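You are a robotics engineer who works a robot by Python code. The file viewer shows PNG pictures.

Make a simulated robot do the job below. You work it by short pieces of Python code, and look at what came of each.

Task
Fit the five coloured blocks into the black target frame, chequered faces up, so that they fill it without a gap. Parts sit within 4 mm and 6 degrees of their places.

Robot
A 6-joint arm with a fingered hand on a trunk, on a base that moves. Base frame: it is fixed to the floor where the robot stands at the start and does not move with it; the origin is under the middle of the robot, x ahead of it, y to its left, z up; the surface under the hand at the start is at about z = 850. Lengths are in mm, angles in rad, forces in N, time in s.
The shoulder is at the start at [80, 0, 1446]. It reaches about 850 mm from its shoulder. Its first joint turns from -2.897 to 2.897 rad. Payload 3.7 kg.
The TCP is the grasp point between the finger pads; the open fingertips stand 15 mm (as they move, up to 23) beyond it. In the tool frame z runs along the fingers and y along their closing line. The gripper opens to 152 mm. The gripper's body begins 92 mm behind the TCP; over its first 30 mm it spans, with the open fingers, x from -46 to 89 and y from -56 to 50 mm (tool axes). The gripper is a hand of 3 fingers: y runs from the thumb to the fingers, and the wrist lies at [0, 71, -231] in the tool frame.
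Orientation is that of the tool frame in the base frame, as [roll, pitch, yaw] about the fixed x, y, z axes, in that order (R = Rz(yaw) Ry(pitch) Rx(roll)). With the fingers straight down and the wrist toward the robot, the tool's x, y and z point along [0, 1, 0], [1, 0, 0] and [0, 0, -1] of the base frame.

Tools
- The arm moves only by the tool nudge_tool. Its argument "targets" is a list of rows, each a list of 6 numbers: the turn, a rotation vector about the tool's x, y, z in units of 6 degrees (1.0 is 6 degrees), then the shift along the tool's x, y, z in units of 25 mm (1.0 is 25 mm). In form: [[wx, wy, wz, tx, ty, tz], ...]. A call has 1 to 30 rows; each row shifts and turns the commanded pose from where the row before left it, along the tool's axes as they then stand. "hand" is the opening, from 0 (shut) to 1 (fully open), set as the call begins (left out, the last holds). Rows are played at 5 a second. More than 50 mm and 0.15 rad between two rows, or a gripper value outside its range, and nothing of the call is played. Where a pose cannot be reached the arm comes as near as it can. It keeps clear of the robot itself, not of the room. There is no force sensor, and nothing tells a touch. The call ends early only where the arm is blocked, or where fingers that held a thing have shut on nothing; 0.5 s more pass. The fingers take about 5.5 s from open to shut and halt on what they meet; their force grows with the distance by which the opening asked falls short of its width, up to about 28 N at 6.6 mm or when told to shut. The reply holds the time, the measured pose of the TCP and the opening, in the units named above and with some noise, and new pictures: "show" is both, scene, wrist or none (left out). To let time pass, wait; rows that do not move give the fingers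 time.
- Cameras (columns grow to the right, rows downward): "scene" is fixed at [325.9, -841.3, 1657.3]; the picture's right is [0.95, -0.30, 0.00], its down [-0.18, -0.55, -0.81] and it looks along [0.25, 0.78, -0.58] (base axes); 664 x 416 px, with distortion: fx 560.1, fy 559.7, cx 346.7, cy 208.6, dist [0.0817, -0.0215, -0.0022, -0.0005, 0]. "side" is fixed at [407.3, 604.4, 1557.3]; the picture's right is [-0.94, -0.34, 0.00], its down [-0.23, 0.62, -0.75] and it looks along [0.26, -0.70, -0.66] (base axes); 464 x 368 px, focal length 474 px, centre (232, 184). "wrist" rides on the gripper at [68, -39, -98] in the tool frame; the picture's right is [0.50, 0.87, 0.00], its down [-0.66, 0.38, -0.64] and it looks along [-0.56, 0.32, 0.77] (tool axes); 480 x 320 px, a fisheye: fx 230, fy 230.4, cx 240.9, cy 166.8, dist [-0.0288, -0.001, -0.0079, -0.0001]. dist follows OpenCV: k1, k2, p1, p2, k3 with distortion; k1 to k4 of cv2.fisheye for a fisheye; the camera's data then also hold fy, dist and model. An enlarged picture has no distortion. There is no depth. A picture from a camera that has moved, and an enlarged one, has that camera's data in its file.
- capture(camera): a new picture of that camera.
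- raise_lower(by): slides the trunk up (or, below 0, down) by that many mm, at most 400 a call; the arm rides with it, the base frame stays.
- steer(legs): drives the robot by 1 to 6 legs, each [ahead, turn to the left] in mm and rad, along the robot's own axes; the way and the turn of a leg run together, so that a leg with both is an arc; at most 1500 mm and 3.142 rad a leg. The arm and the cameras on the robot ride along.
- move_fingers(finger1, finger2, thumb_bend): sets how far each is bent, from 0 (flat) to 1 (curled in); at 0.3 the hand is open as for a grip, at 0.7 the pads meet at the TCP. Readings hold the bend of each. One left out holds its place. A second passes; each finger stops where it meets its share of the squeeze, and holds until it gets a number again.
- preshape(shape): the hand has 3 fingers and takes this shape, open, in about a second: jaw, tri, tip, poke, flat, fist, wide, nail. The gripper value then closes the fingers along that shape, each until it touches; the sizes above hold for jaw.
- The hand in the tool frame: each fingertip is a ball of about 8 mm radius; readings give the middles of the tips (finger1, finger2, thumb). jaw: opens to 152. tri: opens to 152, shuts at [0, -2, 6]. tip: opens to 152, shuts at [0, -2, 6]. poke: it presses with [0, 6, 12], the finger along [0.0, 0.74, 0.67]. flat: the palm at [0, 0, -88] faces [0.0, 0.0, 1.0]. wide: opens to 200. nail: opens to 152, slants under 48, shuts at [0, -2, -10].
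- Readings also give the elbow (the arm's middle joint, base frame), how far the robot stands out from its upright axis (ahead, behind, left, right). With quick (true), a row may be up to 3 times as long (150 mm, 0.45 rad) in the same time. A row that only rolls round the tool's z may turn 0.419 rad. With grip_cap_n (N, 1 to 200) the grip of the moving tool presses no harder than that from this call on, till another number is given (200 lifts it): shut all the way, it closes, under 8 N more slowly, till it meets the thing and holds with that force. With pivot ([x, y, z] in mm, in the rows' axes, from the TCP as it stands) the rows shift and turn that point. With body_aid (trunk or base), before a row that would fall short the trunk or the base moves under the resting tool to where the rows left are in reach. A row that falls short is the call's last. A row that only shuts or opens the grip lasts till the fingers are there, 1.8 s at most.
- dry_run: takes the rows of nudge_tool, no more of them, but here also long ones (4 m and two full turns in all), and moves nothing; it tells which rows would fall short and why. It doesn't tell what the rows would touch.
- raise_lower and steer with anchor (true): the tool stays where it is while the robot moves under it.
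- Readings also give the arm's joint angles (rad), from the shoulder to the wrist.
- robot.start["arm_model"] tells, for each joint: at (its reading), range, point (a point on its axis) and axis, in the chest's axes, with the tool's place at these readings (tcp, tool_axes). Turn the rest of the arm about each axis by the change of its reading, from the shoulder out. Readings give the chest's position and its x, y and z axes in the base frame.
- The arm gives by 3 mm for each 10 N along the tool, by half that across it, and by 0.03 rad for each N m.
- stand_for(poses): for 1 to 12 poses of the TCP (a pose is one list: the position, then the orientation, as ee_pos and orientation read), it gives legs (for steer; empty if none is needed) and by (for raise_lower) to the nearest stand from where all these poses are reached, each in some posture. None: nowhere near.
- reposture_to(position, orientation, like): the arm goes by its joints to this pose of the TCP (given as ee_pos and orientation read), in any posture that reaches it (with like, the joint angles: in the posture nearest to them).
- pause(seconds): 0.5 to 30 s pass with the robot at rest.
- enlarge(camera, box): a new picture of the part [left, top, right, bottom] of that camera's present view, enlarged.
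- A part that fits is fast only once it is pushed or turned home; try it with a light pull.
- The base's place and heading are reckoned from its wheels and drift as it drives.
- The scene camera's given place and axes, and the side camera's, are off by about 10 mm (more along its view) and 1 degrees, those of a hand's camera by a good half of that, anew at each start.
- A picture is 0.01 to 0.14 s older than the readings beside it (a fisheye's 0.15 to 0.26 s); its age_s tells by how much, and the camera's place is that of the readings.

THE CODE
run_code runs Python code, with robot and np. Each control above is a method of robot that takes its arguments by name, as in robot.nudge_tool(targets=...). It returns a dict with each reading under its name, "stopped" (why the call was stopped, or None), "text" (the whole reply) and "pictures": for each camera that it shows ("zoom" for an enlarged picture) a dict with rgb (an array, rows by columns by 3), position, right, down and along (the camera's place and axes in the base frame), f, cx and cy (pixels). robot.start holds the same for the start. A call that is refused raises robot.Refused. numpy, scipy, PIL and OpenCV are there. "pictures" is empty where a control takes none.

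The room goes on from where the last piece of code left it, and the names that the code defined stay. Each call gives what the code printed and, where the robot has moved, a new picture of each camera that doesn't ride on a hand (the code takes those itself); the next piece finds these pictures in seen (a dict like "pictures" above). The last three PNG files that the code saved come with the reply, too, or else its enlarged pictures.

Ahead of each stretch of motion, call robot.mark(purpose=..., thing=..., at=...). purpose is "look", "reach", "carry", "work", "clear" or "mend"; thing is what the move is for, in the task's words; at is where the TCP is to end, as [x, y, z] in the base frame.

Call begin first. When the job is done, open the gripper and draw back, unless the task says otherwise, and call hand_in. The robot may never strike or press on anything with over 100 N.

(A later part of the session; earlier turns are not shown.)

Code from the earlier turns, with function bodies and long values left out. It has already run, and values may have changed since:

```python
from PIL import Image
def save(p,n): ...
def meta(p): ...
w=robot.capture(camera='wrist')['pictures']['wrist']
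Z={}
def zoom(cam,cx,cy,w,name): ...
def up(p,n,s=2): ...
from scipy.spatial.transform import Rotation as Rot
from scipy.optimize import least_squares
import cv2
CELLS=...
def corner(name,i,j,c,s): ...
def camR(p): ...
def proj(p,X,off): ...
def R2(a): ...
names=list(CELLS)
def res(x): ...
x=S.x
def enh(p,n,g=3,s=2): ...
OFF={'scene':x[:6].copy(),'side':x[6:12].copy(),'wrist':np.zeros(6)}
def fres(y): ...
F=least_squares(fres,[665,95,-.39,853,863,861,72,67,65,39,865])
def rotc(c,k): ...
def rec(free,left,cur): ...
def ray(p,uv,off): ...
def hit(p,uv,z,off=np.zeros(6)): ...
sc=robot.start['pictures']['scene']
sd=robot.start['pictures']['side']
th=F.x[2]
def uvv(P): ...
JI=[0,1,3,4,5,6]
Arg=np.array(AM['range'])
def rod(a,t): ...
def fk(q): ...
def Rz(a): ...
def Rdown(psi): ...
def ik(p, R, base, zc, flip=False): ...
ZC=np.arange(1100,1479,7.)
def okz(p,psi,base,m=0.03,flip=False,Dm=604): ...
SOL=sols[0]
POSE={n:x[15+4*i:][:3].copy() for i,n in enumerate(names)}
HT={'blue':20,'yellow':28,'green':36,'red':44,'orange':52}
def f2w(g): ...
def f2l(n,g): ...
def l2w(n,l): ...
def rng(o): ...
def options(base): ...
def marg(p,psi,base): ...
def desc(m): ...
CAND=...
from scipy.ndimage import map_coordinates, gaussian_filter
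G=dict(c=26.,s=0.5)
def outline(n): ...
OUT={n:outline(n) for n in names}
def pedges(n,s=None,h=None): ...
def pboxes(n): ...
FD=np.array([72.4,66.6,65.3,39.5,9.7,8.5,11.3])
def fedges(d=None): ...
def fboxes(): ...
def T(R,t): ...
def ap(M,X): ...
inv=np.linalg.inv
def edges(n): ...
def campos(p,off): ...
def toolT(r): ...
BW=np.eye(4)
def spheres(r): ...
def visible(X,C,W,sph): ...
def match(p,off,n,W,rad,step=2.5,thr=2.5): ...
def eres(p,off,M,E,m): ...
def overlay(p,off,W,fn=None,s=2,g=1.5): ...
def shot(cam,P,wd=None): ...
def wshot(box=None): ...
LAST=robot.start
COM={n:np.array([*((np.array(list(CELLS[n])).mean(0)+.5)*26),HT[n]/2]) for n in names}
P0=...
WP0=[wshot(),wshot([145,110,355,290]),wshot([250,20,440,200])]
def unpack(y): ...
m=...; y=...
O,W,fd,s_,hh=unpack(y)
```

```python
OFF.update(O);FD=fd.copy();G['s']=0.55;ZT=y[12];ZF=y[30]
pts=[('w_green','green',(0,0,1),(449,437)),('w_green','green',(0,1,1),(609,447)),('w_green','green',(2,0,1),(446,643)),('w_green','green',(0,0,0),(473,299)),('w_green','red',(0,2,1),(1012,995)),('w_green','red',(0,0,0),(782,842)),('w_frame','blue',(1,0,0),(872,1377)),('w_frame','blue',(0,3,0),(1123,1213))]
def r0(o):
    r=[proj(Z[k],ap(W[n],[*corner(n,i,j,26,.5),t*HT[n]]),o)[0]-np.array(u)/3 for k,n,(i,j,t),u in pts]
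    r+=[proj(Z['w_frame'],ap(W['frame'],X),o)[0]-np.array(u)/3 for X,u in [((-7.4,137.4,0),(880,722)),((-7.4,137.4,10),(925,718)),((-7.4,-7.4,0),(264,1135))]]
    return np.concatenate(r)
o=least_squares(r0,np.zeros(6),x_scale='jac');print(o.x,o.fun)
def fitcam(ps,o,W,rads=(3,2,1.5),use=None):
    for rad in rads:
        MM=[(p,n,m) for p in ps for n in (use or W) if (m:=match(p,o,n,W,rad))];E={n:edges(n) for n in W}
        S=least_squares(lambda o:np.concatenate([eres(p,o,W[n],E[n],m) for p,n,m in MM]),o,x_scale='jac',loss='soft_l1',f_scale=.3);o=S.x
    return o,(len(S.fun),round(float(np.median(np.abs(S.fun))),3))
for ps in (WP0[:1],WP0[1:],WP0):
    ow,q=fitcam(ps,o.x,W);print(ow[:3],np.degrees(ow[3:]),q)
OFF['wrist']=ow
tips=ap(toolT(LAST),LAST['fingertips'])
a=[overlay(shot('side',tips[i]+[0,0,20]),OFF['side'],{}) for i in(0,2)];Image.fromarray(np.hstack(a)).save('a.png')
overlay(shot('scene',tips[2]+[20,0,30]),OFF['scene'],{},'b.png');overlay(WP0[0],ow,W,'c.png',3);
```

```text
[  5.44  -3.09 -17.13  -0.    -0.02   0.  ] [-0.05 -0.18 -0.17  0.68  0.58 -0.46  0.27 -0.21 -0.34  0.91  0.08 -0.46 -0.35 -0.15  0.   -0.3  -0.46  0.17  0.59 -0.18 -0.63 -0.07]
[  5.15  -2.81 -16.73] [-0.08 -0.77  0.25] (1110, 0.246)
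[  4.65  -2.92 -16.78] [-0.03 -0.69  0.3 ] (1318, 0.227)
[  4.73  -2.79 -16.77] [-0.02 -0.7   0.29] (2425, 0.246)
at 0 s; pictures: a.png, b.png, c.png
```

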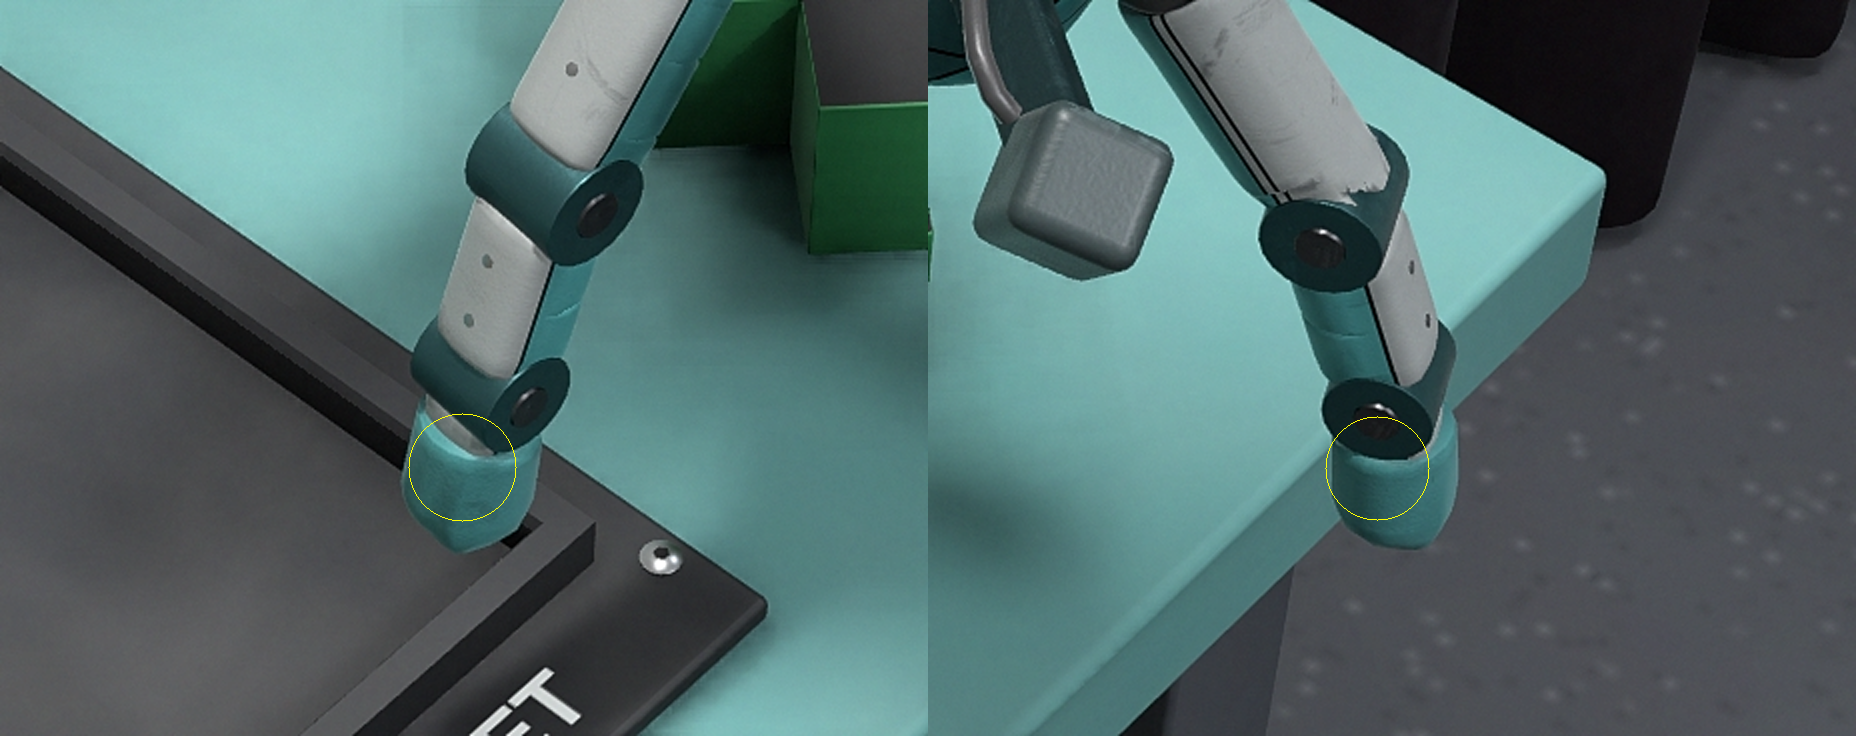

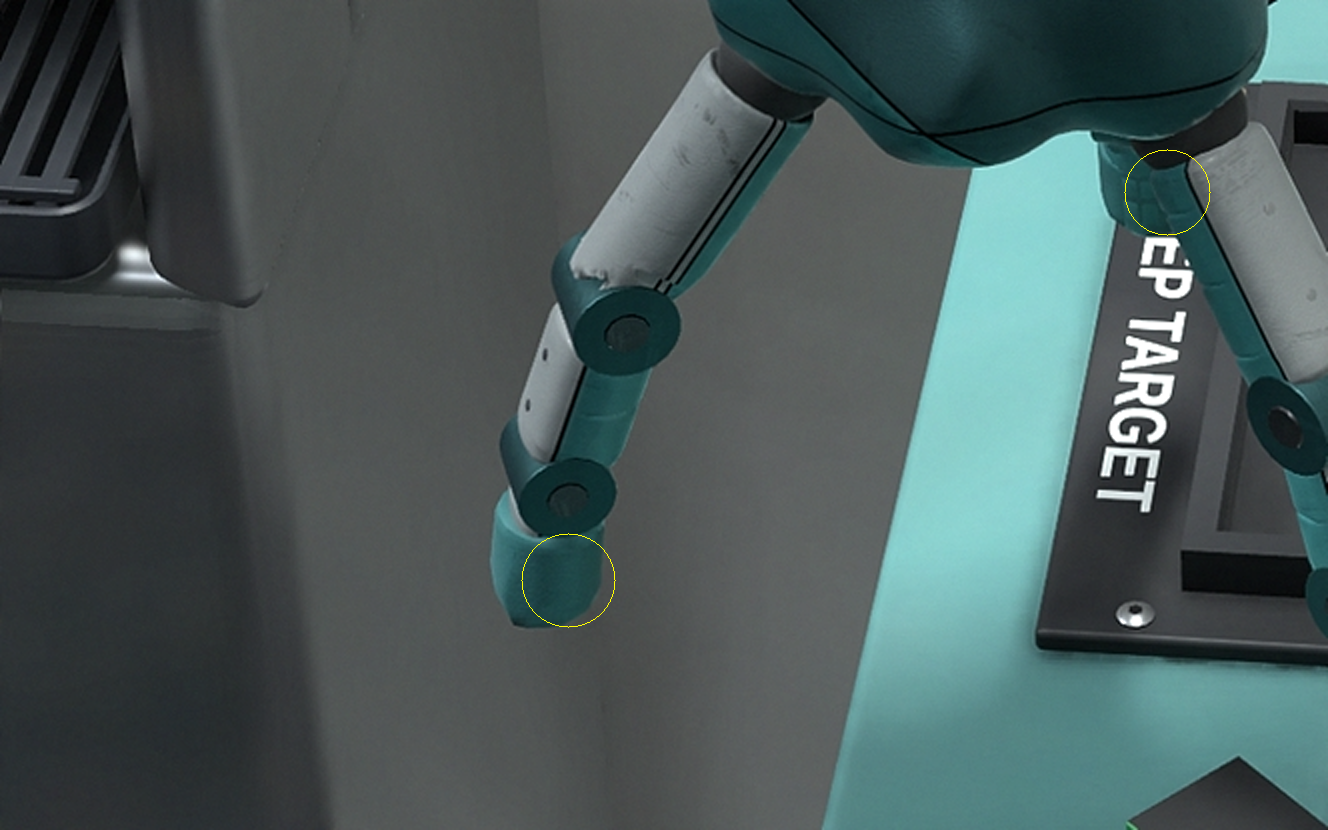

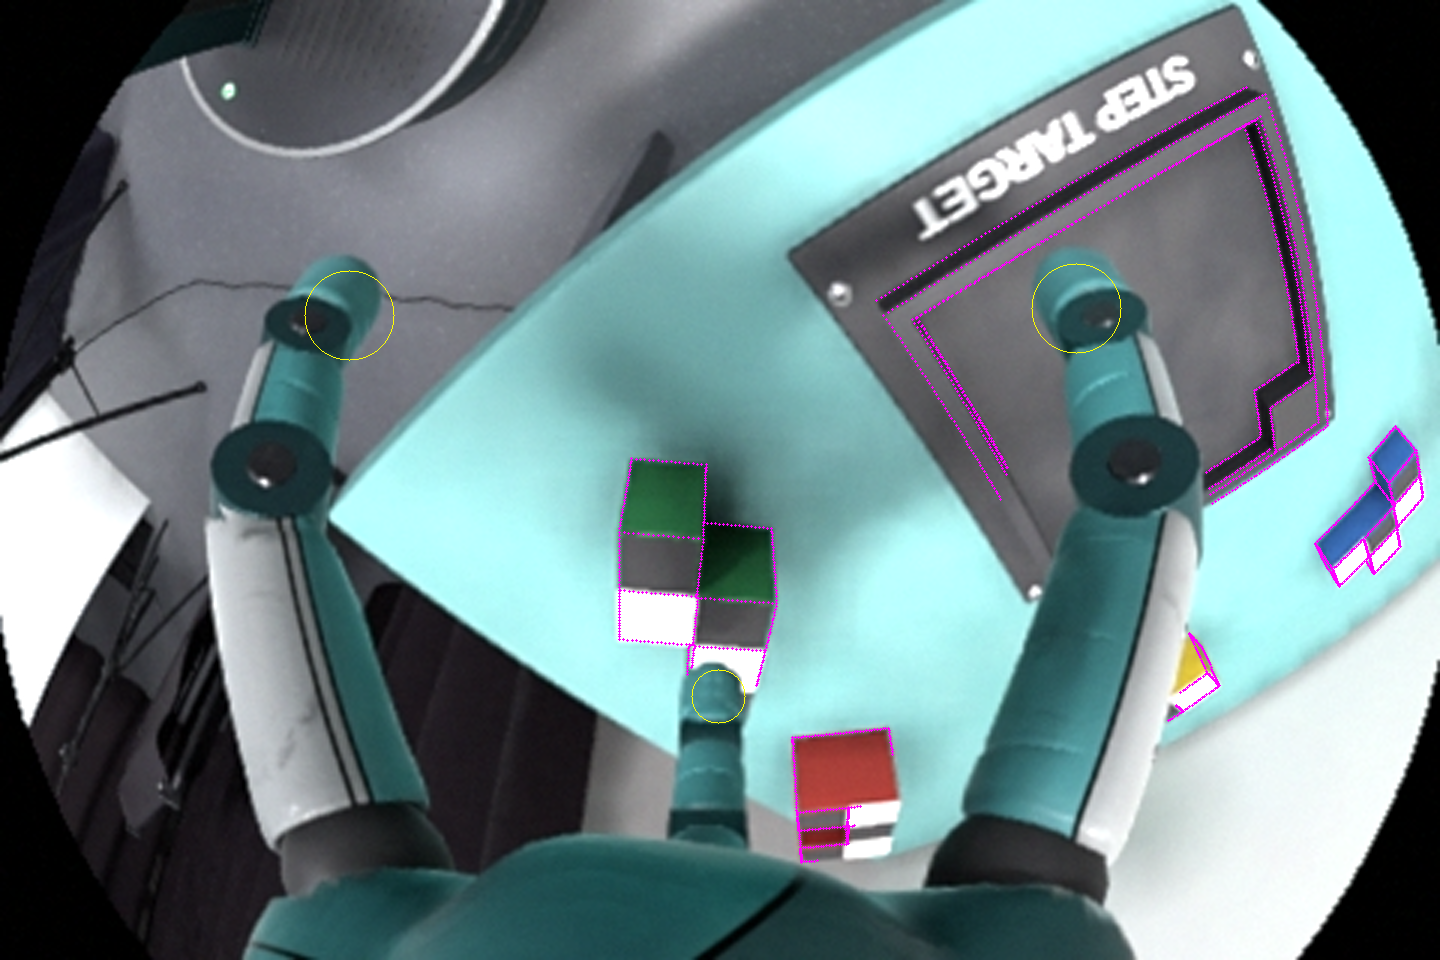

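```python
for uv in [(650,140),(660,131),(674,142)]:
    P=hit(w,np.array(uv)/3,0,OFF['wrist']);print('leg',P,np.hypot(P[0]-212,P[1]))
def camT(p,o): return T(camR(p)@Rot.from_rotvec(o[3:]).as_matrix(),campos(p,o))
HE=[dict(stand=0,tool=toolT(LAST),cam=camT(WP0[0],OFF['wrist']),nom=camT(WP0[0],np.zeros(6)))]
print(inv(HE[0]['tool'])@HE[0]['nom'])
def show(r):
    global LAST;LAST=r
    print({k:r[k] for k in('stopped','time_s','ee_pos','orientation','grip_width','bend','fingertips','joint angles','robot x, y, heading','chest position')})
robot.mark(purpose='reach',thing='blue block',at=[882,133,877])
r=robot.steer(legs=[[212,0]]);show(r);print(r['text'])
```

```text
leg [ 488.07 -109.66    0.  ] 297.04893416524584
leg [494.54 -90.3    0.  ] 296.62492207142196
leg [520.95 -96.13   0.  ] 323.5644803601629
[[  0.5   -0.66  -0.56  66.45]
 [  0.87   0.38   0.32 -39.48]
 [ -0.    -0.64   0.76 -99.38]
 [  0.     0.     0.     1.  ]]
{'stopped': None, 'time_s': 2.1, 'ee_pos': [753.2, 25.5, 921.7], 'orientation': [-3.14, 0.001, 1.58], 'grip_width': 151.9, 'bend': [0.3, 0.3, 0.3], 'fingertips': [[72.4, 42.5, 5.9], [-72.6, 42.1, 5.3], [-0.4, -84.3, 6.2]], 'joint angles': [-0.04, 0.876, 0.0, 0.436, 0.028, -2.011, 0.042], 'robot x, y, heading': [215.4, 0.0, 0.011], 'chest position': [216.0, 0.2, 1444.8]}
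time_s: 2.1
ee_pos: [753.2, 25.5, 921.7]
orientation: [-3.14, 0.001, 1.58]
grip_width: 151.9
shape: jaw
bend: [0.3, 0.3, 0.3]
fingertips: [[72.4, 42.5, 5.9], [-72.6, 42.1, 5.3], [-0.4, -84.3, 6.2]]
joint angles: [-0.04, 0.876, 0.0, 0.436, 0.028, -2.011, 0.042]
elbow: [576.7, 16.4, 1253.3]
trunk travel left (down, up): [-806.0, 34.0]
robot x, y, heading: [215.4, 0.0, 0.011]
stands out: [662.0, 268.0, 304.0, 304.0]
chest position: [216.0, 0.2, 1444.8]
chest axes: [[1.0, 0.0083, -0.0021], [-0.0083, 1.0, 0.0], [0.0021, 0.0, 1.0]]
at 2 s; pictures: scene, side
```

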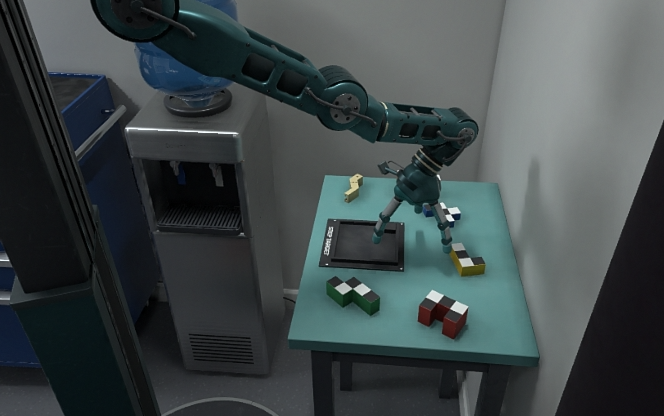

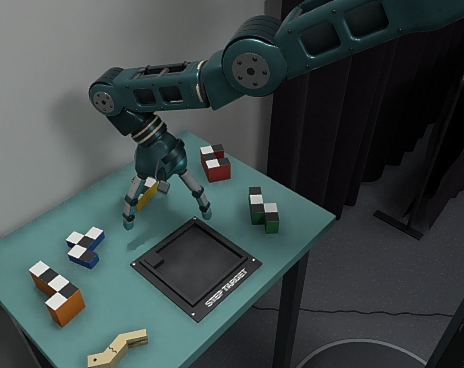

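```python
def offfrom(p,M):
    D=inv(camT(p,np.zeros(6)))@M;return np.r_[D[:3,3],Rot.from_matrix(D[:3,:3]).as_rotvec()]
def offT(o): return T(Rot.from_rotvec(o[3:]).as_matrix(),o[:3])
def T6(M): return np.r_[M[:3,3],np.degrees(Rot.from_matrix(M[:3,:3]).as_rotvec())]
STAND=1;BW=T(np.eye(3),[-2.7,2.7,-2.6]);WO=inv(BW@HE[0]['nom'])@HE[0]['cam'];print('wrist off',T6(WO))
def wreg(use=None,rads=(6,4,3,2,1.5),box=(130,40,350,260),keep=True,fn='c.png'):
    ps=[wshot(),wshot(list(box))];p=ps[0];nom=camT(p,np.zeros(6));pred=BW@nom@WO
    o,q=fitcam(ps[:1],offfrom(p,pred),W,rads,use);o,q=fitcam(ps,o,W,(2.5,1.5),use);M=camT(p,o)
    print('wrist fit',q,'vs pred',M[:3,3]-pred[:3,3],T6(M@inv(pred))[3:],'nom in tool',T6(inv(toolT(LAST))@nom))
    if keep:HE.append(dict(stand=STAND,tool=toolT(LAST),cam=M,nom=nom))
    if fn:overlay(p,o,W,fn,3)
    return ps,o
ps,o=wreg()
print(robot.capture(camera='wrist').keys())
def basepose(r=None):
    r=r or LAST;a=np.array(r['chest axes']);return (r['chest position'][0],r['chest position'][1],np.arctan2(a[0][1],a[0][0]))
def rows(path,M0):
    out=[]
    for M in path:
        D=inv(M0)@M;out.append([*(np.degrees(Rot.from_matrix(D[:3,:3]).as_rotvec())/6),*(D[:3,3]/25)]);M0=M
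    return [[float(v) for v in r] for r in out]
def yaw(M): return np.arctan2(M[1,1],M[0,1])
def check(path,zc=None,verbose=True):
    zc=zc or LAST['chest position'][2];o=[]
    for M in path:
        Q,D=ik(M[:3,3],M[:3,:3],basepose(),zc);m=np.degrees(np.minimum(Q-Arg[JI,0],Arg[JI,1]-Q)[0,[0,1,3,4,5]].min());o.append((m,D[0]))
        if verbose:print(M[:3,3].round(0),round(np.degrees(yaw(M))),'lean',round(np.degrees(np.arccos(min(1,-M[2,2]))),1),Q[0],round(D[0]),round(m,1))
    return np.array(o)
def ease(n,a=.25):
    t=(np.arange(n)+.5)/n;v=np.minimum(1,np.minimum(t,1-t)/a);return np.cumsum(v)/v.sum()
def plan(M0,M1,n,dyaw=None,zc=None,zmin=None,wl=600,via=None,mm=2.):
    # smooth path inside the joint limits; zmin(s,p) is the least TCP height
    zc=zc or LAST['chest position'][2];b=basepose();y0=yaw(M0)
    d=(yaw(M1)-y0+np.pi)%(2*np.pi)-np.pi
    if dyaw is not None:d+=2*np.pi*round((dyaw-d)/(2*np.pi))
    def vec(M,yy):return np.r_[M[:3,3],yy,Rot.from_matrix(M[:3,:3]@Rdown(yy).T).as_rotvec()]
    def mk(v):return T(Rot.from_rotvec(v[4:7]).as_matrix()@Rdown(v[3]),v[:3])
    v0,v1=vec(M0,y0),vec(M1,y0+d);s=ease(n);V0=v0+np.outer(s,v1-v0)
    if via is not None:
        from math import comb
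        C=np.array([v0[:3],*via,v1[:3]]);k=len(C)-1;V0[:,:3]=sum(np.outer(comb(k,i)*s**i*(1-s)**(k-i),C[i]) for i in range(k+1))
    K=3;B=np.sin(np.pi*np.outer(s,np.arange(1,K+1)));ix=[0,1,2,4,5]
    def Vs(a):V=V0.copy();V[:,ix]+=B@(a.reshape(K,5)*[1,1,1,1/wl,1/wl]);return V
    def f(a):
        r=list((a.reshape(K,5)*np.arange(1,K+1)[:,None]**1.5).ravel()*.02)
        for si,v in zip(s[:-1],Vs(a)[:-1]):
            M=mk(v);Q,D=ik(M[:3,3],M[:3,:3],b,zc);m=np.degrees(np.minimum(Q-Arg[JI,0],Arg[JI,1]-Q)[0,[0,1,3,4,5]].min());e=min(1,8*si,8*(1-si))
            r+=[3*max(0,mm*e-m),2*max(0,D[0]-(604-2*e)),2*max(0,zmin(si,v[:3])-v[2]) if zmin else 0]
        return np.array(r)
    a=least_squares(f,np.zeros(K*5)).x;return [mk(v) for v in Vs(a)]
def ptarget(n,d=(0,0,0)):
    k,dd=SOL[n];return W['frame']@T(Rz(k*np.pi/2),np.array([dd[0]*26,dd[1]*26,0])+d)
def grip(n,g,a,z): # tool pose in the piece's own frame, from its pose in the frame
    return inv(ptarget(n))@W['frame']@T(Rdown(np.radians(a)),[*g,z])
GB=grip('blue',(46.5,90.7),-120,25.5);Mg=inv(BW)@W['blue']@GB;print(Mg[:3,3],np.degrees(yaw(Mg)))
def upT(M,dz):M=M.copy();M[2,3]+=dz;return M
path=plan(toolT(LAST),upT(Mg,30+130),21);check(path)
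rw=rows(path,toolT(LAST));print(np.abs(rw).max(0));print(robot.dry_run(targets=rw)['text'])
```

```text
wrist off [  5.72   1.71 -16.38  -0.02  -0.7    0.29]
wrist fit (1407, 0.24) vs pred [-2.01 -1.28  1.82] [ 0.08 -0.23  0.01] nom in tool [ 67.68 -40.63 -98.3  -36.23 -20.96  57.47]
dict_keys(['stopped', 'text', 'taken', 'pictures'])
[885.24 128.76 877.22] -125.57826373519049
[753.  26. 921.] 0 lean 0.1 [-0.04  0.88  0.43  0.04 -2.    0.06] 604 0.3
[754.  28. 919.] -3 lean 0.5 [-0.04  0.87  0.44  0.06 -2.    0.1 ] 604 0.4
[755.  32. 917.] -6 lean 1.2 [-0.04  0.85  0.47  0.11 -1.99  0.16] 603 0.8
[757.  37. 913.] -12 lean 2.1 [-0.03  0.83  0.51  0.17 -1.98  0.26] 602 1.5
[760.  44. 910.] -19 lean 3.0 [-0.03  0.81  0.54  0.25 -1.96  0.38] 600 3.0
[766.  51. 910.] -27 lean 3.8 [-0.03  0.8   0.57  0.33 -1.92  0.51] 599 5.1
[773.  58. 913.] -35 lean 4.2 [-0.02  0.8   0.58  0.41 -1.87  0.64] 598 7.7
[782.  65. 919.] -43 lean 4.2 [-0.02  0.81  0.58  0.48 -1.83  0.77] 598 10.4
[793.  71. 927.] -51 lean 4.0 [-0.02  0.82  0.58  0.55 -1.78  0.9 ] 598 13.1
[803.  78. 937.] -59 lean 3.6 [-0.02  0.83  0.6   0.6  -1.73  1.04] 597 15.9
[814.  84. 948.] -67 lean 3.2 [-0.02  0.84  0.63  0.65 -1.68  1.18] 596 18.6
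[823.  90. 959.] -75 lean 2.8 [-0.03  0.83  0.68  0.68 -1.63  1.32] 593 21.4
[832.  96. 971.] -83 lean 2.5 [-0.04  0.83  0.73  0.69 -1.58  1.47] 589 24.4
[841. 102. 982.] -91 lean 2.2 [-0.05  0.82  0.78  0.7  -1.52  1.62] 585 27.6
[850. 108. 993.] -99 lean 1.9 [-0.06  0.82  0.82  0.68 -1.46  1.77] 581 31.1
[ 860.  115. 1006.] -107 lean 1.4 [-0.08  0.83  0.85  0.65 -1.4   1.92] 579 34.6
[ 869.  120. 1017.] -113 lean 1.0 [-0.09  0.85  0.86  0.61 -1.35  2.05] 578 37.6
[ 876.  124. 1026.] -119 lean 0.6 [-0.1   0.87  0.85  0.57 -1.31  2.15] 579 39.9
[ 881.  126. 1032.] -123 lean 0.2 [-0.11  0.88  0.85  0.54 -1.28  2.22] 580 41.6
[ 884.  128. 1036.] -125 lean 0.1 [-0.12  0.89  0.84  0.52 -1.27  2.26] 580 42.2
[ 885.  129. 1037.] -126 lean 0.0 [-0.12  0.9   0.84  0.52 -1.26  2.28] 580 41.4
[0.15 0.07 1.33 0.51 0.3  0.48]
every row is in reach
fingertips at the last pose, as now bent (base frame): [[917.0, 52.0, 1032.0], [799.0, 137.0, 1032.0], [931.0, 197.0, 1032.0]]
at 2 s; pictures: scene, side, c.png
```

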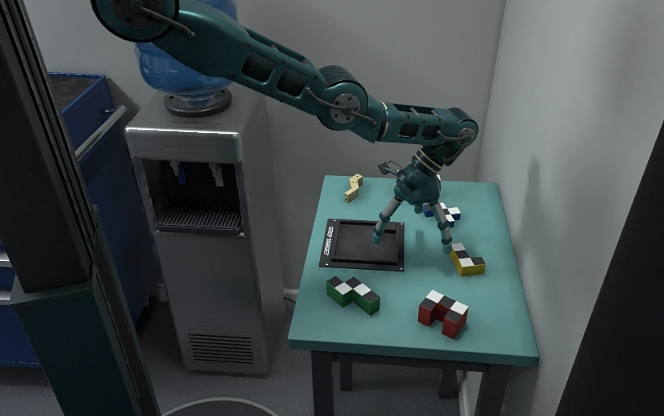

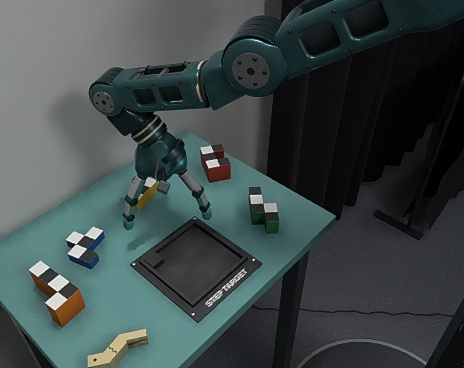

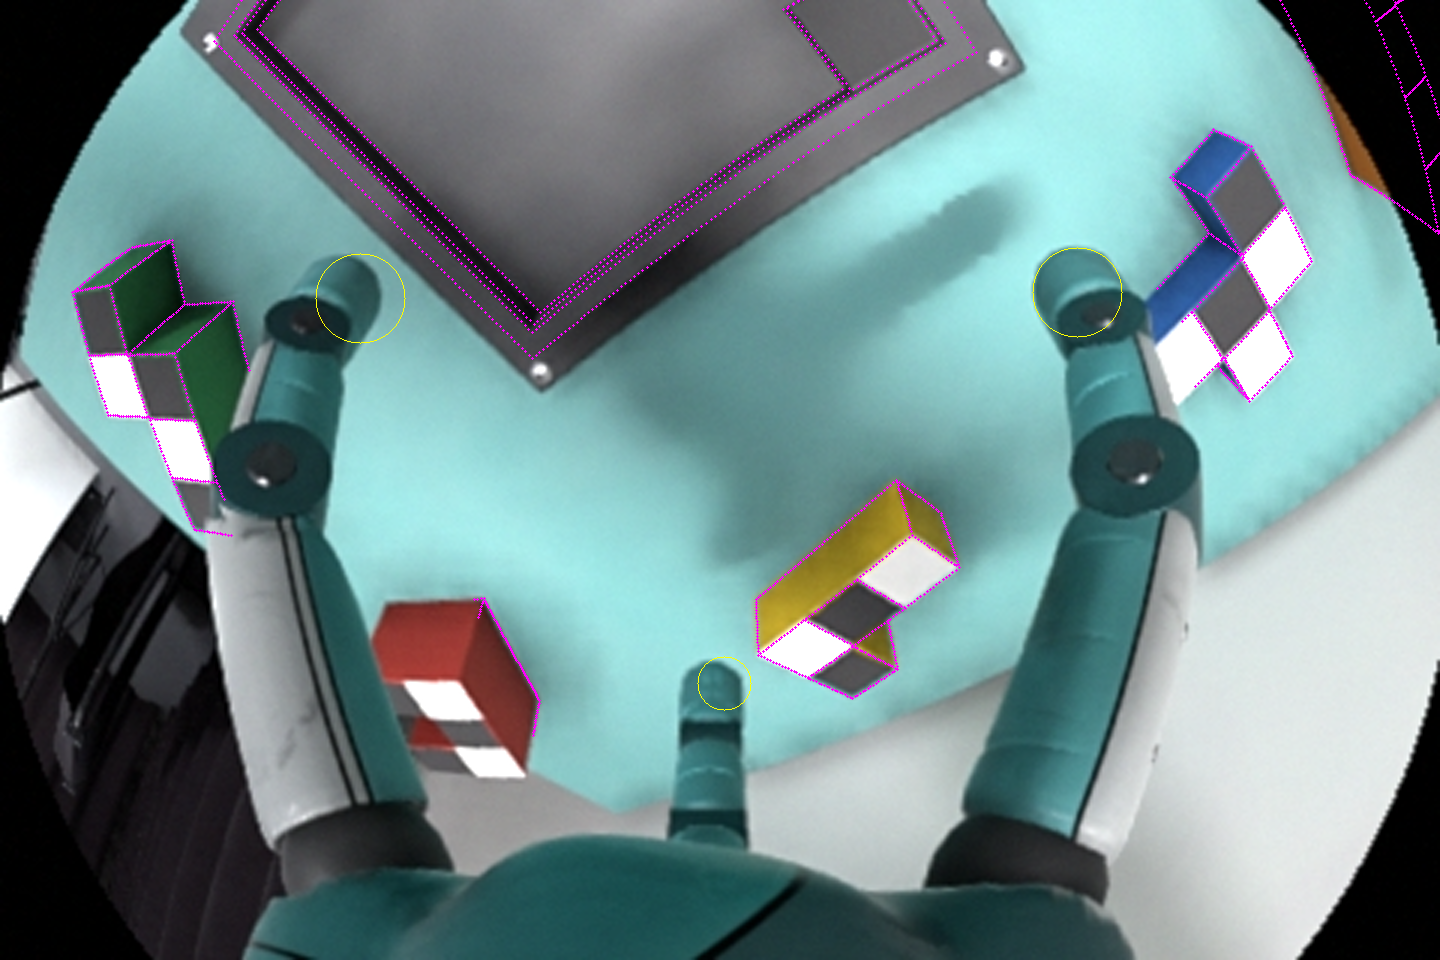

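```python
CMD=toolT(LAST)
def go(path,**k):
    global CMD
    r=robot.nudge_tool(targets=rows(path,CMD),**k);CMD=path[-1].copy();show(r);M=toolT(r);print('  meas-cmd',M[:3,3]-CMD[:3,3],T6(M@inv(CMD))[3:]);return r
def trunk(by,**k):
    global CMD
    r=robot.raise_lower(by=by,**k);show(r)
    if not k.get('anchor'):CMD=upT(CMD,by)
    M=toolT(r);print('  meas-cmd',M[:3,3]-CMD[:3,3],T6(M@inv(CMD))[3:]);return r
BW=T(np.eye(3),[-4,2,-2]);Mg=inv(BW)@W['blue']@GB
path=plan(CMD,upT(Mg,32+128),21,zmin=lambda s,p:921);print(check(path,verbose=False).T)
robot.mark(purpose='reach',thing='blue block',at=[float(v) for v in Mg[:3,3]])
r=go(path,hand=0.40)
if not r['stopped']:
    ps,o=wreg(fn='a.png')
```

```text
[[  0.28   0.43   0.76   1.51   3.03   5.5    8.51  11.84  15.18  18.19  20.8   23.26  25.9   28.85  32.06  35.43  38.34  40.57  42.14  42.5   41.65]
 [604.46 604.03 603.19 601.97 600.7  600.07 600.39 601.26 602.   601.87 600.38 597.44 593.41 588.99 585.   582.17 580.99 580.92 581.3  581.7  581.85]]
{'stopped': None, 'time_s': 6.6, 'ee_pos': [884.0, 129.7, 1036.8], 'orientation': [3.141, -0.001, -0.624], 'grip_width': 58.9, 'bend': [0.54, 0.54, 0.54], 'fingertips': [[33.0, 19.1, 6.1], [-33.0, 19.1, 6.5], [-0.1, -38.9, 6.2]], 'joint angles': [-0.12, 0.901, 0.0, 0.829, 0.515, -1.251, 2.279], 'robot x, y, heading': [215.4, 0.0, 0.011], 'chest position': [212.7, 1.1, 1445.7]}
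  meas-cmd [-2.54  0.24  0.18] [-0.06 -0.03 -0.17]
wrist fit (1802, 0.243) vs pred [ 3.9   0.51 -0.94] [-0.02  0.06  0.64] nom in tool [ 66.94 -37.34 -99.26 -36.19 -20.95  57.42]
at 7 s; pictures: scene, side, a.png
```

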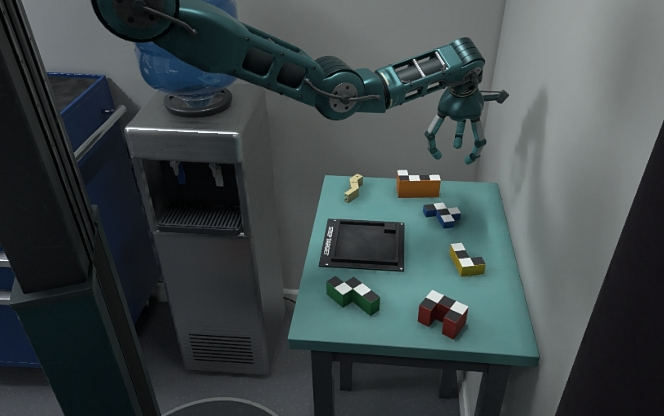

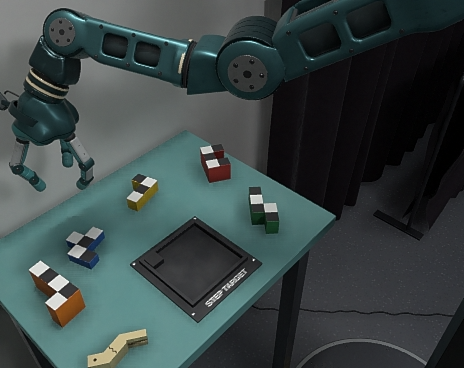

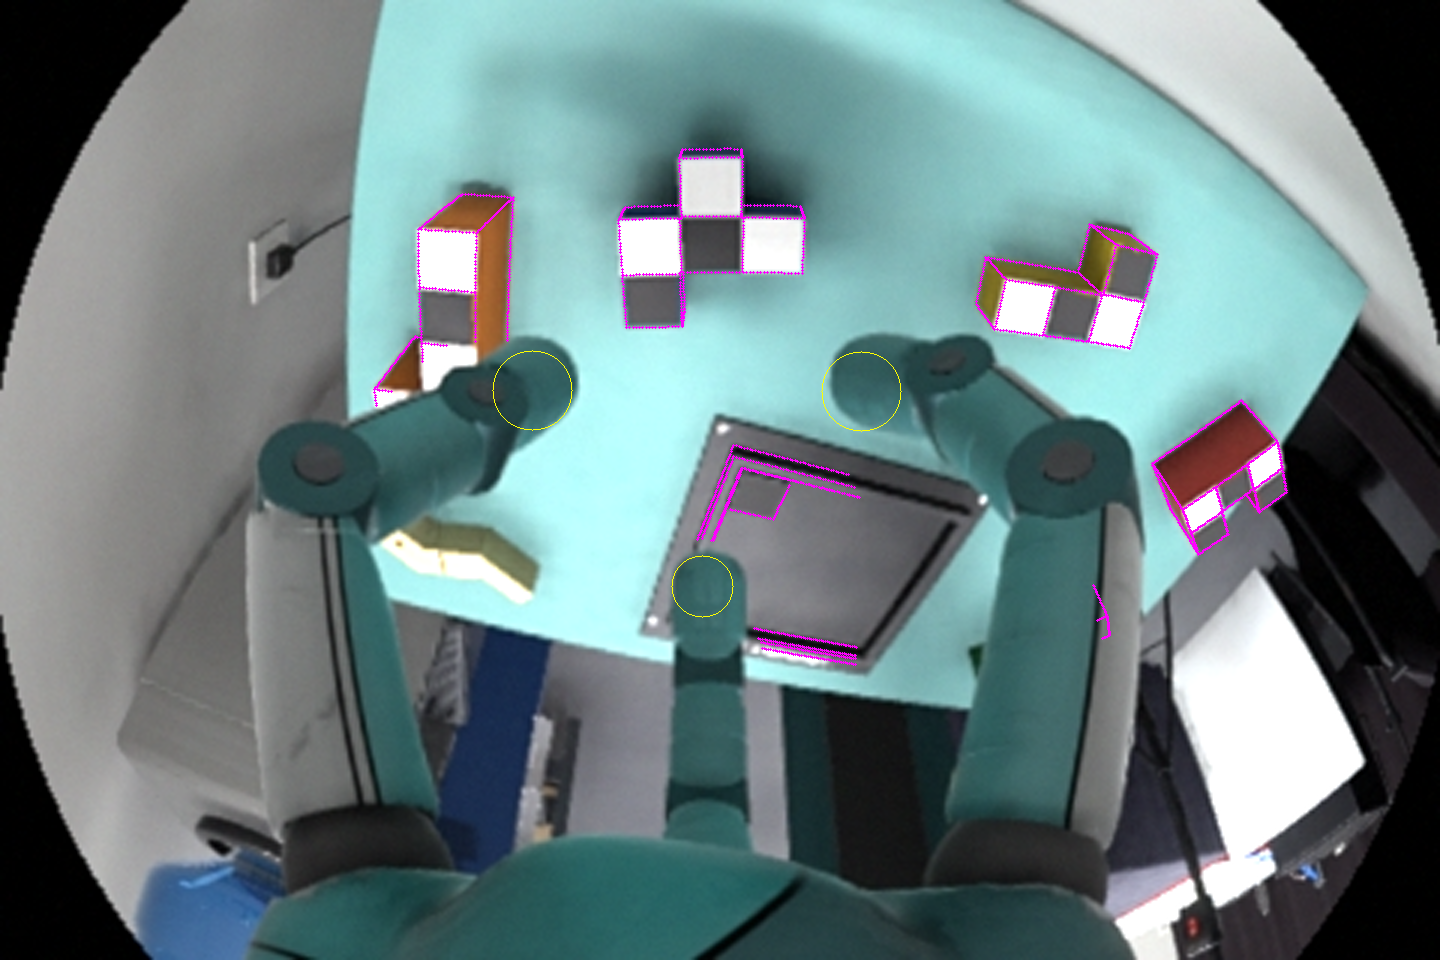

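```python
a=shot('scene',np.array(LAST['ee_pos'])+[0,0,35]);b=shot('side',np.array(LAST['ee_pos'])+[0,0,25],100);overlay(a,OFF['scene'],{},'a.png');overlay(b,OFF['side'],{},'b.png',3);FS=[(a,b,LAST)]
r=trunk(-130)
ps,o=wreg(fn='c.png')
```

```text
{'stopped': None, 'time_s': 8.8, 'ee_pos': [883.2, 130.2, 909.4], 'orientation': [3.141, -0.003, -0.622], 'grip_width': 58.9, 'bend': [0.54, 0.54, 0.54], 'fingertips': [[33.0, 19.1, 6.1], [-33.0, 19.1, 6.5], [-0.1, -38.9, 6.2]], 'joint angles': [-0.12, 0.901, 0.0, 0.829, 0.515, -1.251, 2.279], 'robot x, y, heading': [215.4, 0.0, 0.011], 'chest position': [211.8, 1.0, 1316.1]}
  meas-cmd [-3.34  0.74  2.78] [-0.13 -0.12 -0.06]
wrist fit (1048, 0.244) vs pred [ 3.37  0.   -1.5 ] [-0.02  0.01  0.07] nom in tool [ 69.   -37.63 -98.12 -36.26 -20.98  57.6 ]
at 9 s; pictures: scene, side, a.png, b.png, c.png
```

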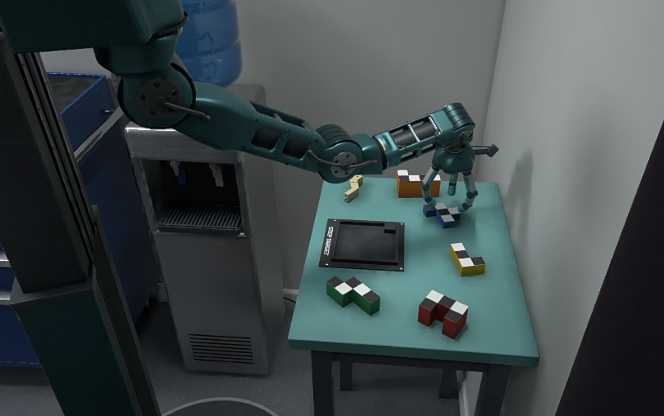

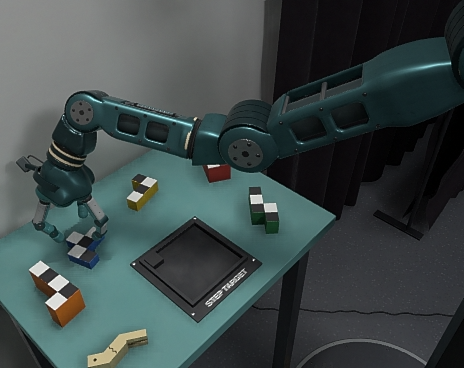

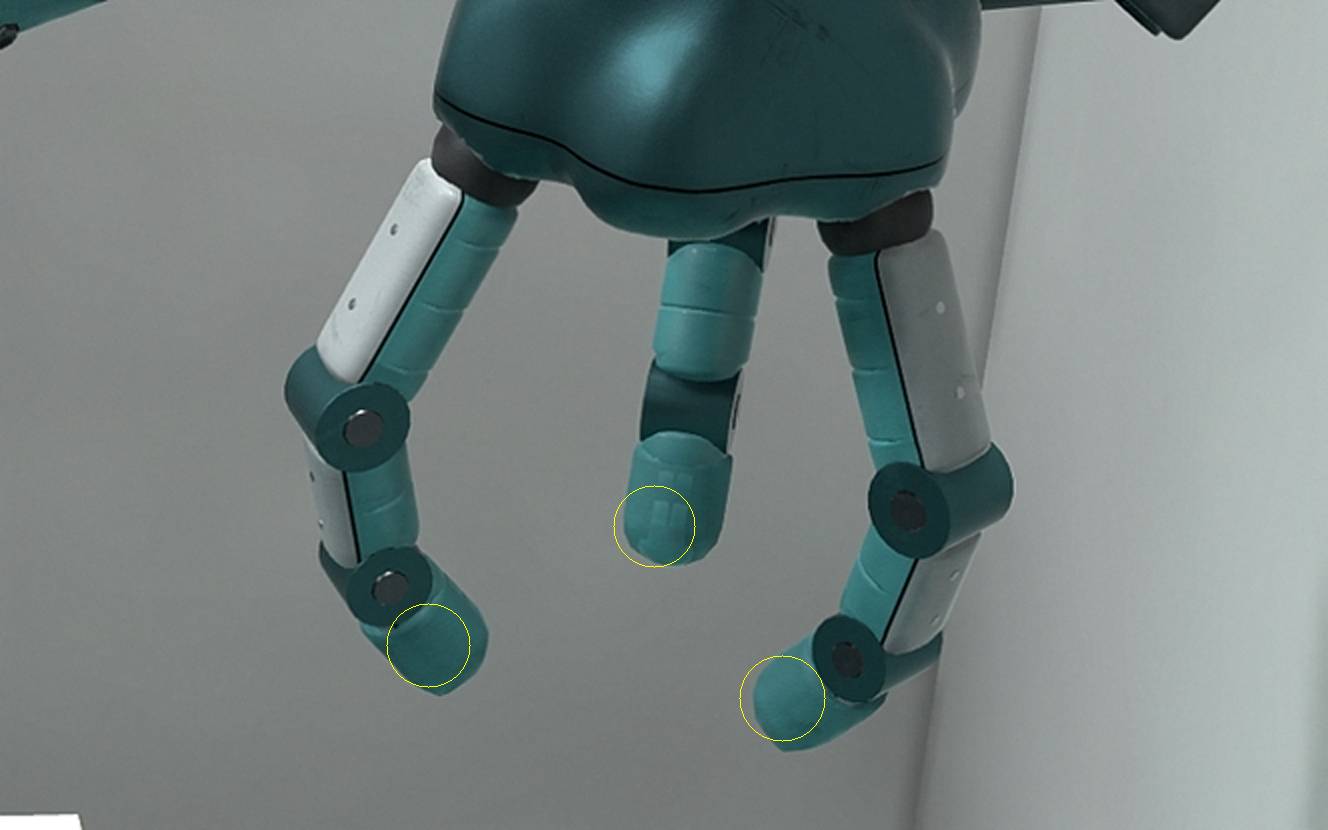

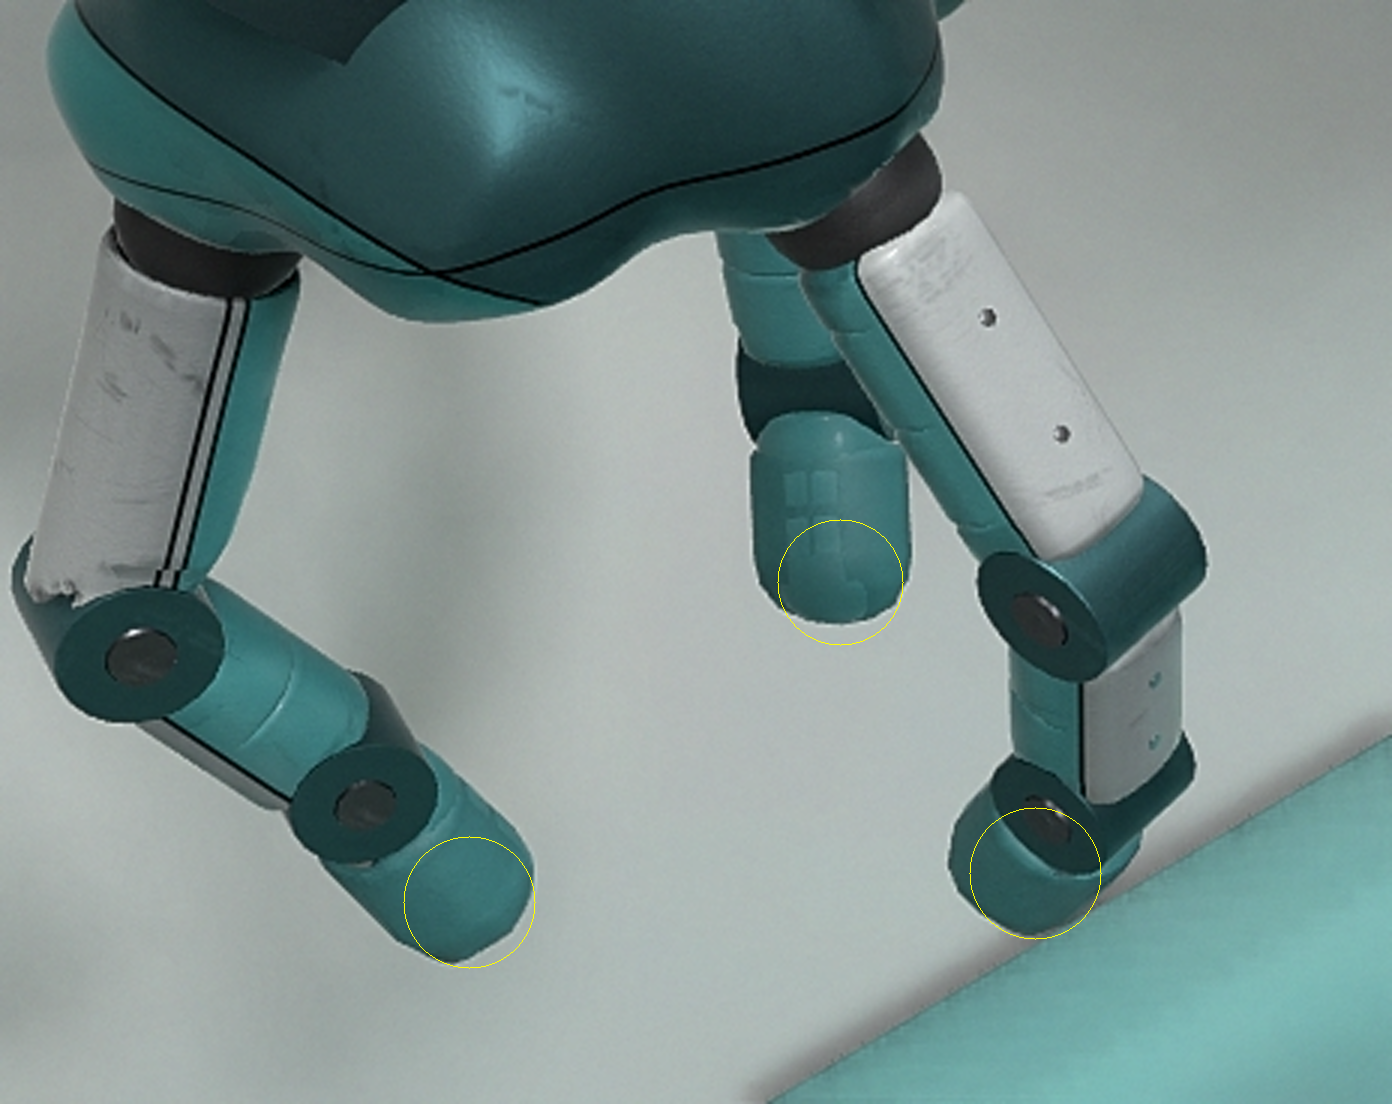

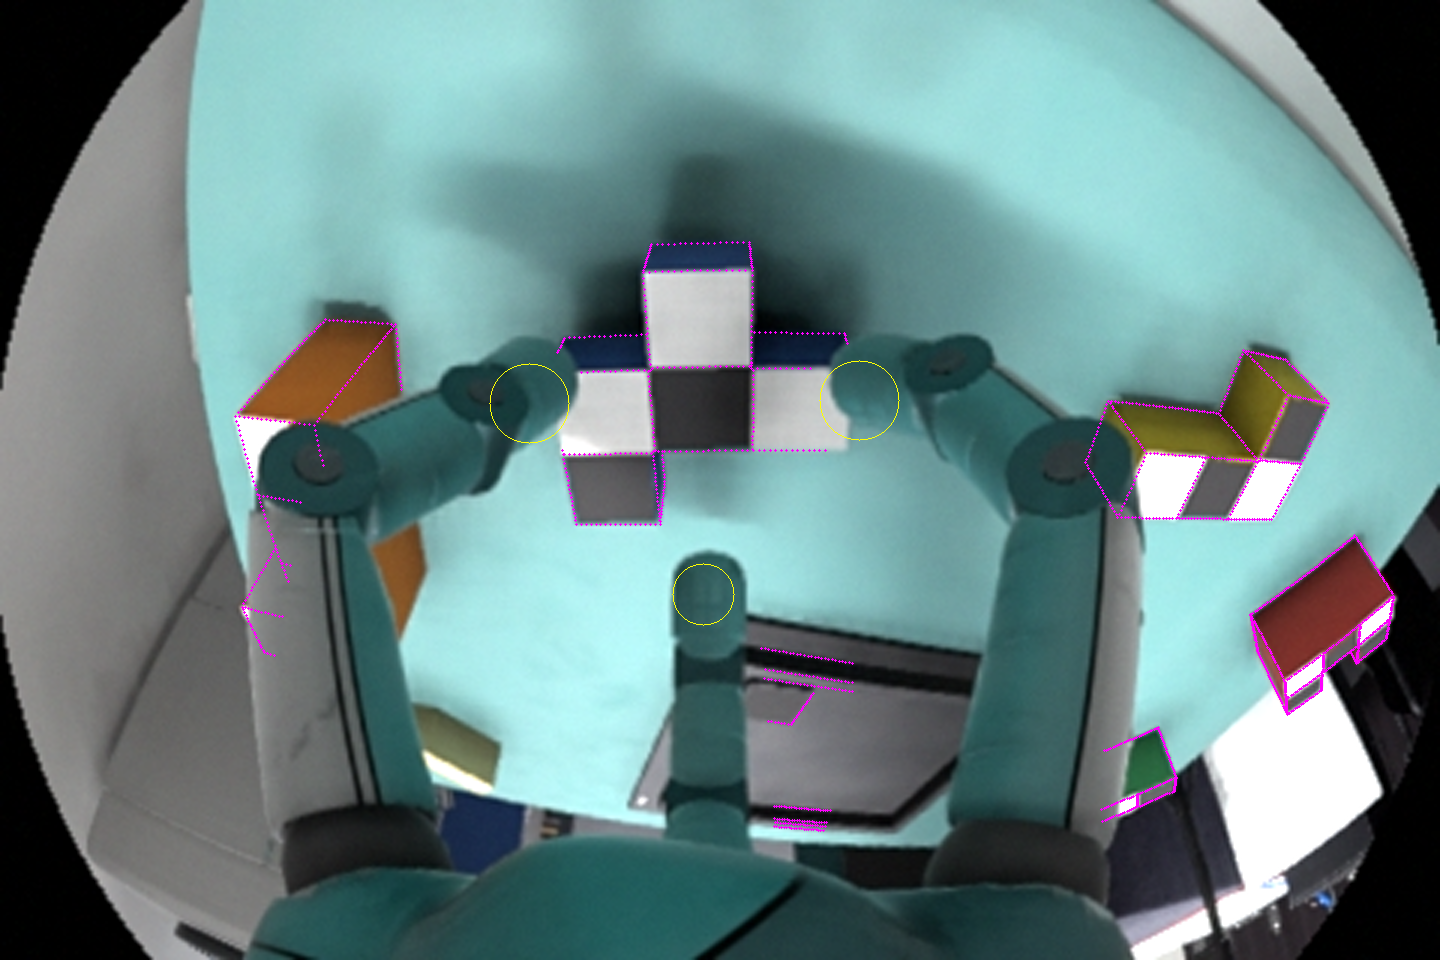

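```python
U=[np.array([np.cos(a),np.sin(a),0]) for a in np.radians([30,150,-90])]
a,b,rr_=FS[0];wp=ps[0];ow2=offfrom(wp,HE[2]['cam'])
KO=[(a,OFF['scene'],2,1,0,(363,428)),(a,OFF['scene'],2,1,1,(390,588)),(a,OFF['scene'],2,0,0,(908,510)),(a,OFF['scene'],2,0,1,(847,659)),
(b,OFF['side'],3,2,0,(141,657)),(b,OFF['side'],3,2,1,(365,804)),(b,OFF['side'],3,1,0,(1041,618)),(b,OFF['side'],3,1,1,(1048,818)),
(wp,ow2,3,2,0,(319,465)),(wp,ow2,3,2,1,(484,391)),(wp,ow2,3,0,0,(1069,462)),(wp,ow2,3,0,1,(948,362))]
TO=[(a,OFF['scene'],2,1,(437,643)),(a,OFF['scene'],2,0,(798,700)),(a,OFF['scene'],2,2,(672,520)),(b,OFF['side'],3,2,(462,888)),(b,OFF['side'],3,1,(1025,863)),(b,OFF['side'],3,0,(829,558)),(wp,ow2,3,2,(538,378)),(wp,ow2,3,0,(872,376)),(wp,ow2,3,1,(709,583))]
M0=toolT(rr_)
def kres(v):
    M=M0@offT(v[:6]);r=[]
    for p,o,s,f,k,uv in KO:
        ra,z=v[6+2*k+(4 if f==2 else 0):][:2];wd=v[14+k];t=np.cross([0,0,1],U[f]);c0=U[f]*ra+[0,0,z];sg=np.sign((ap(inv(M),campos(p,o))-c0)@t)
        r+=list(proj(p,ap(M,c0+t*wd*sg),o)[0]-np.array(uv)/s)
    for p,o,s,f,uv in TO:r+=list(.4*(proj(p,ap(M,rr_['fingertips'][f]),o)[0]-np.array(uv)/s))
    return np.r_[r,v[3:6]/.003]
S=least_squares(kres,np.r_[np.zeros(6),60,-35,50,-5,60,-35,50,-5,10,10],x_scale='jac');print(S.x[:3],np.degrees(S.x[3:6]),S.x[6:],S.fun)
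Mv=M0@offT(S.x[:6]);print('tool vis - read',Mv[:3,3]-M0[:3,3]);XH=inv(Mv)@HE[2]['cam'];print(T6(XH))
for h in HE:
    M=h['cam']@inv(XH);print(h['stand'],M[:3,3]-h['tool'][:3,3],T6(M@inv(h['tool']))[3:])
```

```text
[-1.53  0.78  1.24] [ 0.01 -0.1   0.03] [ 61.67 -46.22  53.29 -12.14  63.15 -47.53  46.64 -16.77   9.21   8.77] [ 0.45  0.16  0.25 -0.29  0.38  0.15  0.31 -0.02  0.71  0.02  0.05  0.32  0.02  0.36 -0.31  0.69 -0.94 -0.2  -0.16  0.61  0.23  0.71  0.24  0.27  1.34  0.17
  0.11 -0.37 -0.44  1.15 -0.21 -0.46  0.07 -1.    0.4   1.03 -0.14  0.55 -0.22  1.01 -0.11 -0.16  0.07 -0.56  0.16]
tool vis - read [-1.7   0.26 -1.24]
[  77.57  -39.82 -111.32  -36.04  -21.18   57.33]
0 [-2.65  1.85 -0.7 ] [-0.06 -0.17 -0.68]
1 [-5.71  1.89 -0.01] [-0.   -0.22 -0.7 ]
1 [-1.7   0.26 -1.24] [ 0.07  0.07 -0.03]
1 [-0.26 -0.23 -2.9 ] [ 0.01  0.1  -0.77]
at 9 s; pictures: none, as the robot has not moved
```

```python
KG=S.x[6:].copy()
def spheres(r):
    M=TV if TV is not None else BW@toolT(r);S=[]
    for t in np.array(r['fingertips']):
        rr=np.hypot(*t[:2]);u=np.array([*t[:2]/rr,0]);k=(84-rr)/76
        pts=[u*38+[0,0,-88],u*(70-16*k)+[0,0,-50+6*k],u*(84-55*k)+[0,0,-17+6*k],t]
        for a,b,rad in zip(pts,pts[1:],(16,15,11.5)):
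            for f in np.linspace(0,1,5):S.append([*ap(M,a+(b-a)*f),rad])
    for q,rad in(((0,0,-125),42),((0,-30,-105),24),((26,15,-105),24),((-26,15,-105),24),((0,25,-175),42),((0,71,-231),50)):S.append([*ap(M,q),rad])
    return np.array(S)
TV=None
ps,o=wreg(fn=None)
a=shot('scene',np.array(LAST['ee_pos'])+[0,0,5]);b=shot('side',np.array(LAST['ee_pos'])+[0,0,5],100);overlay(a,OFF['scene'],{},'a.png');overlay(b,OFF['side'],{},'b.png',3)
wz=wshot([80,60,400,273]);enh(wz,'c.png',2,3);print(meta(wz))
```

```text
wrist fit (1037, 0.246) vs pred [ 3.4  -0.02 -1.48] [-0.02  0.02  0.06] nom in tool [ 69.   -37.63 -98.12 -36.26 -20.98  57.6 ]
{'position': array([ 961. ,  120.8, 1007.7]), 'right': array([-0.1 , -0.99,  0.  ]), 'down': array([-0.76,  0.08,  0.64]), 'along': array([-0.64,  0.06, -0.77]), 'f': 249.5, 'cx': 242.0, 'cy': 240.4, 'age_s': 0.203, 'cam': 'wrist', 'r': {'stopped': None, 'text': 'time_s: 8.8\nee_pos: [883.2, 130.2, 909.4]\norientation: [3.141, -0.003, -0.622]\ngrip_width: 58.9\nshape: jaw\nbend: [0.54, 0.54, 0.54]\nfingertips: [[33.0, 19.1, 6.1], [-33.0, 19.1, 6.5], [-0.1, -38.9, 6.2]]\njoint angles: [-0.12, 0.901, 0.0, 0.829, 0.515, -1.251, 2.279]\nelbow: [579.0, 36.5, 1132.1]\ntrunk travel left (down, up): [-676.0, 164.0]\nrobot x, y, heading: [215.4, 0.0, 0.011]\nstands out: [781.0, 268.0, 304.0, 304.0]\nchest position: [211.8, 1.0, 1316.1]\nchest axes: [[1.0, 0.0083, 0.0001], [-0.0083, 1.0, 0.0], [-0.0001, 0.0, 1.0]]', 'time_s': 8.8, 'ee_pos': [883.2, 130.2, 909.4], 'orientation': [3.141, -0.003, -0.622], 'grip_width': 58.9, 'shape': 'jaw', 'bend': [0.54, 0.54, 0.54], 'fingertips': [[33.0, 19.1, 6.1], [-33.0, 19.1, 6.5], [-0.1, -38.9, 6.2]], 'joint angles': [-0.12, 0.901, 0.0, 0.829, 0.515, -1.251, 2.279], 'elbow': [579.0, 36.5, 1132.1], 'trunk travel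 left (down, up)': [-676.0, 164.0], 'robot x, y, heading': [215.4, 0.0, 0.011], 'stands out': [781.0, 268.0, 304.0, 304.0], 'chest position': [211.8, 1.0, 1316.1], 'chest axes': [[1.0, 0.0083, 0.0001], [-0.0083, 1.0, 0.0], [-0.0001, 0.0, 1.0]], 'pictures': {}}}
at 9 s; pictures: a.png, b.png, c.png
```

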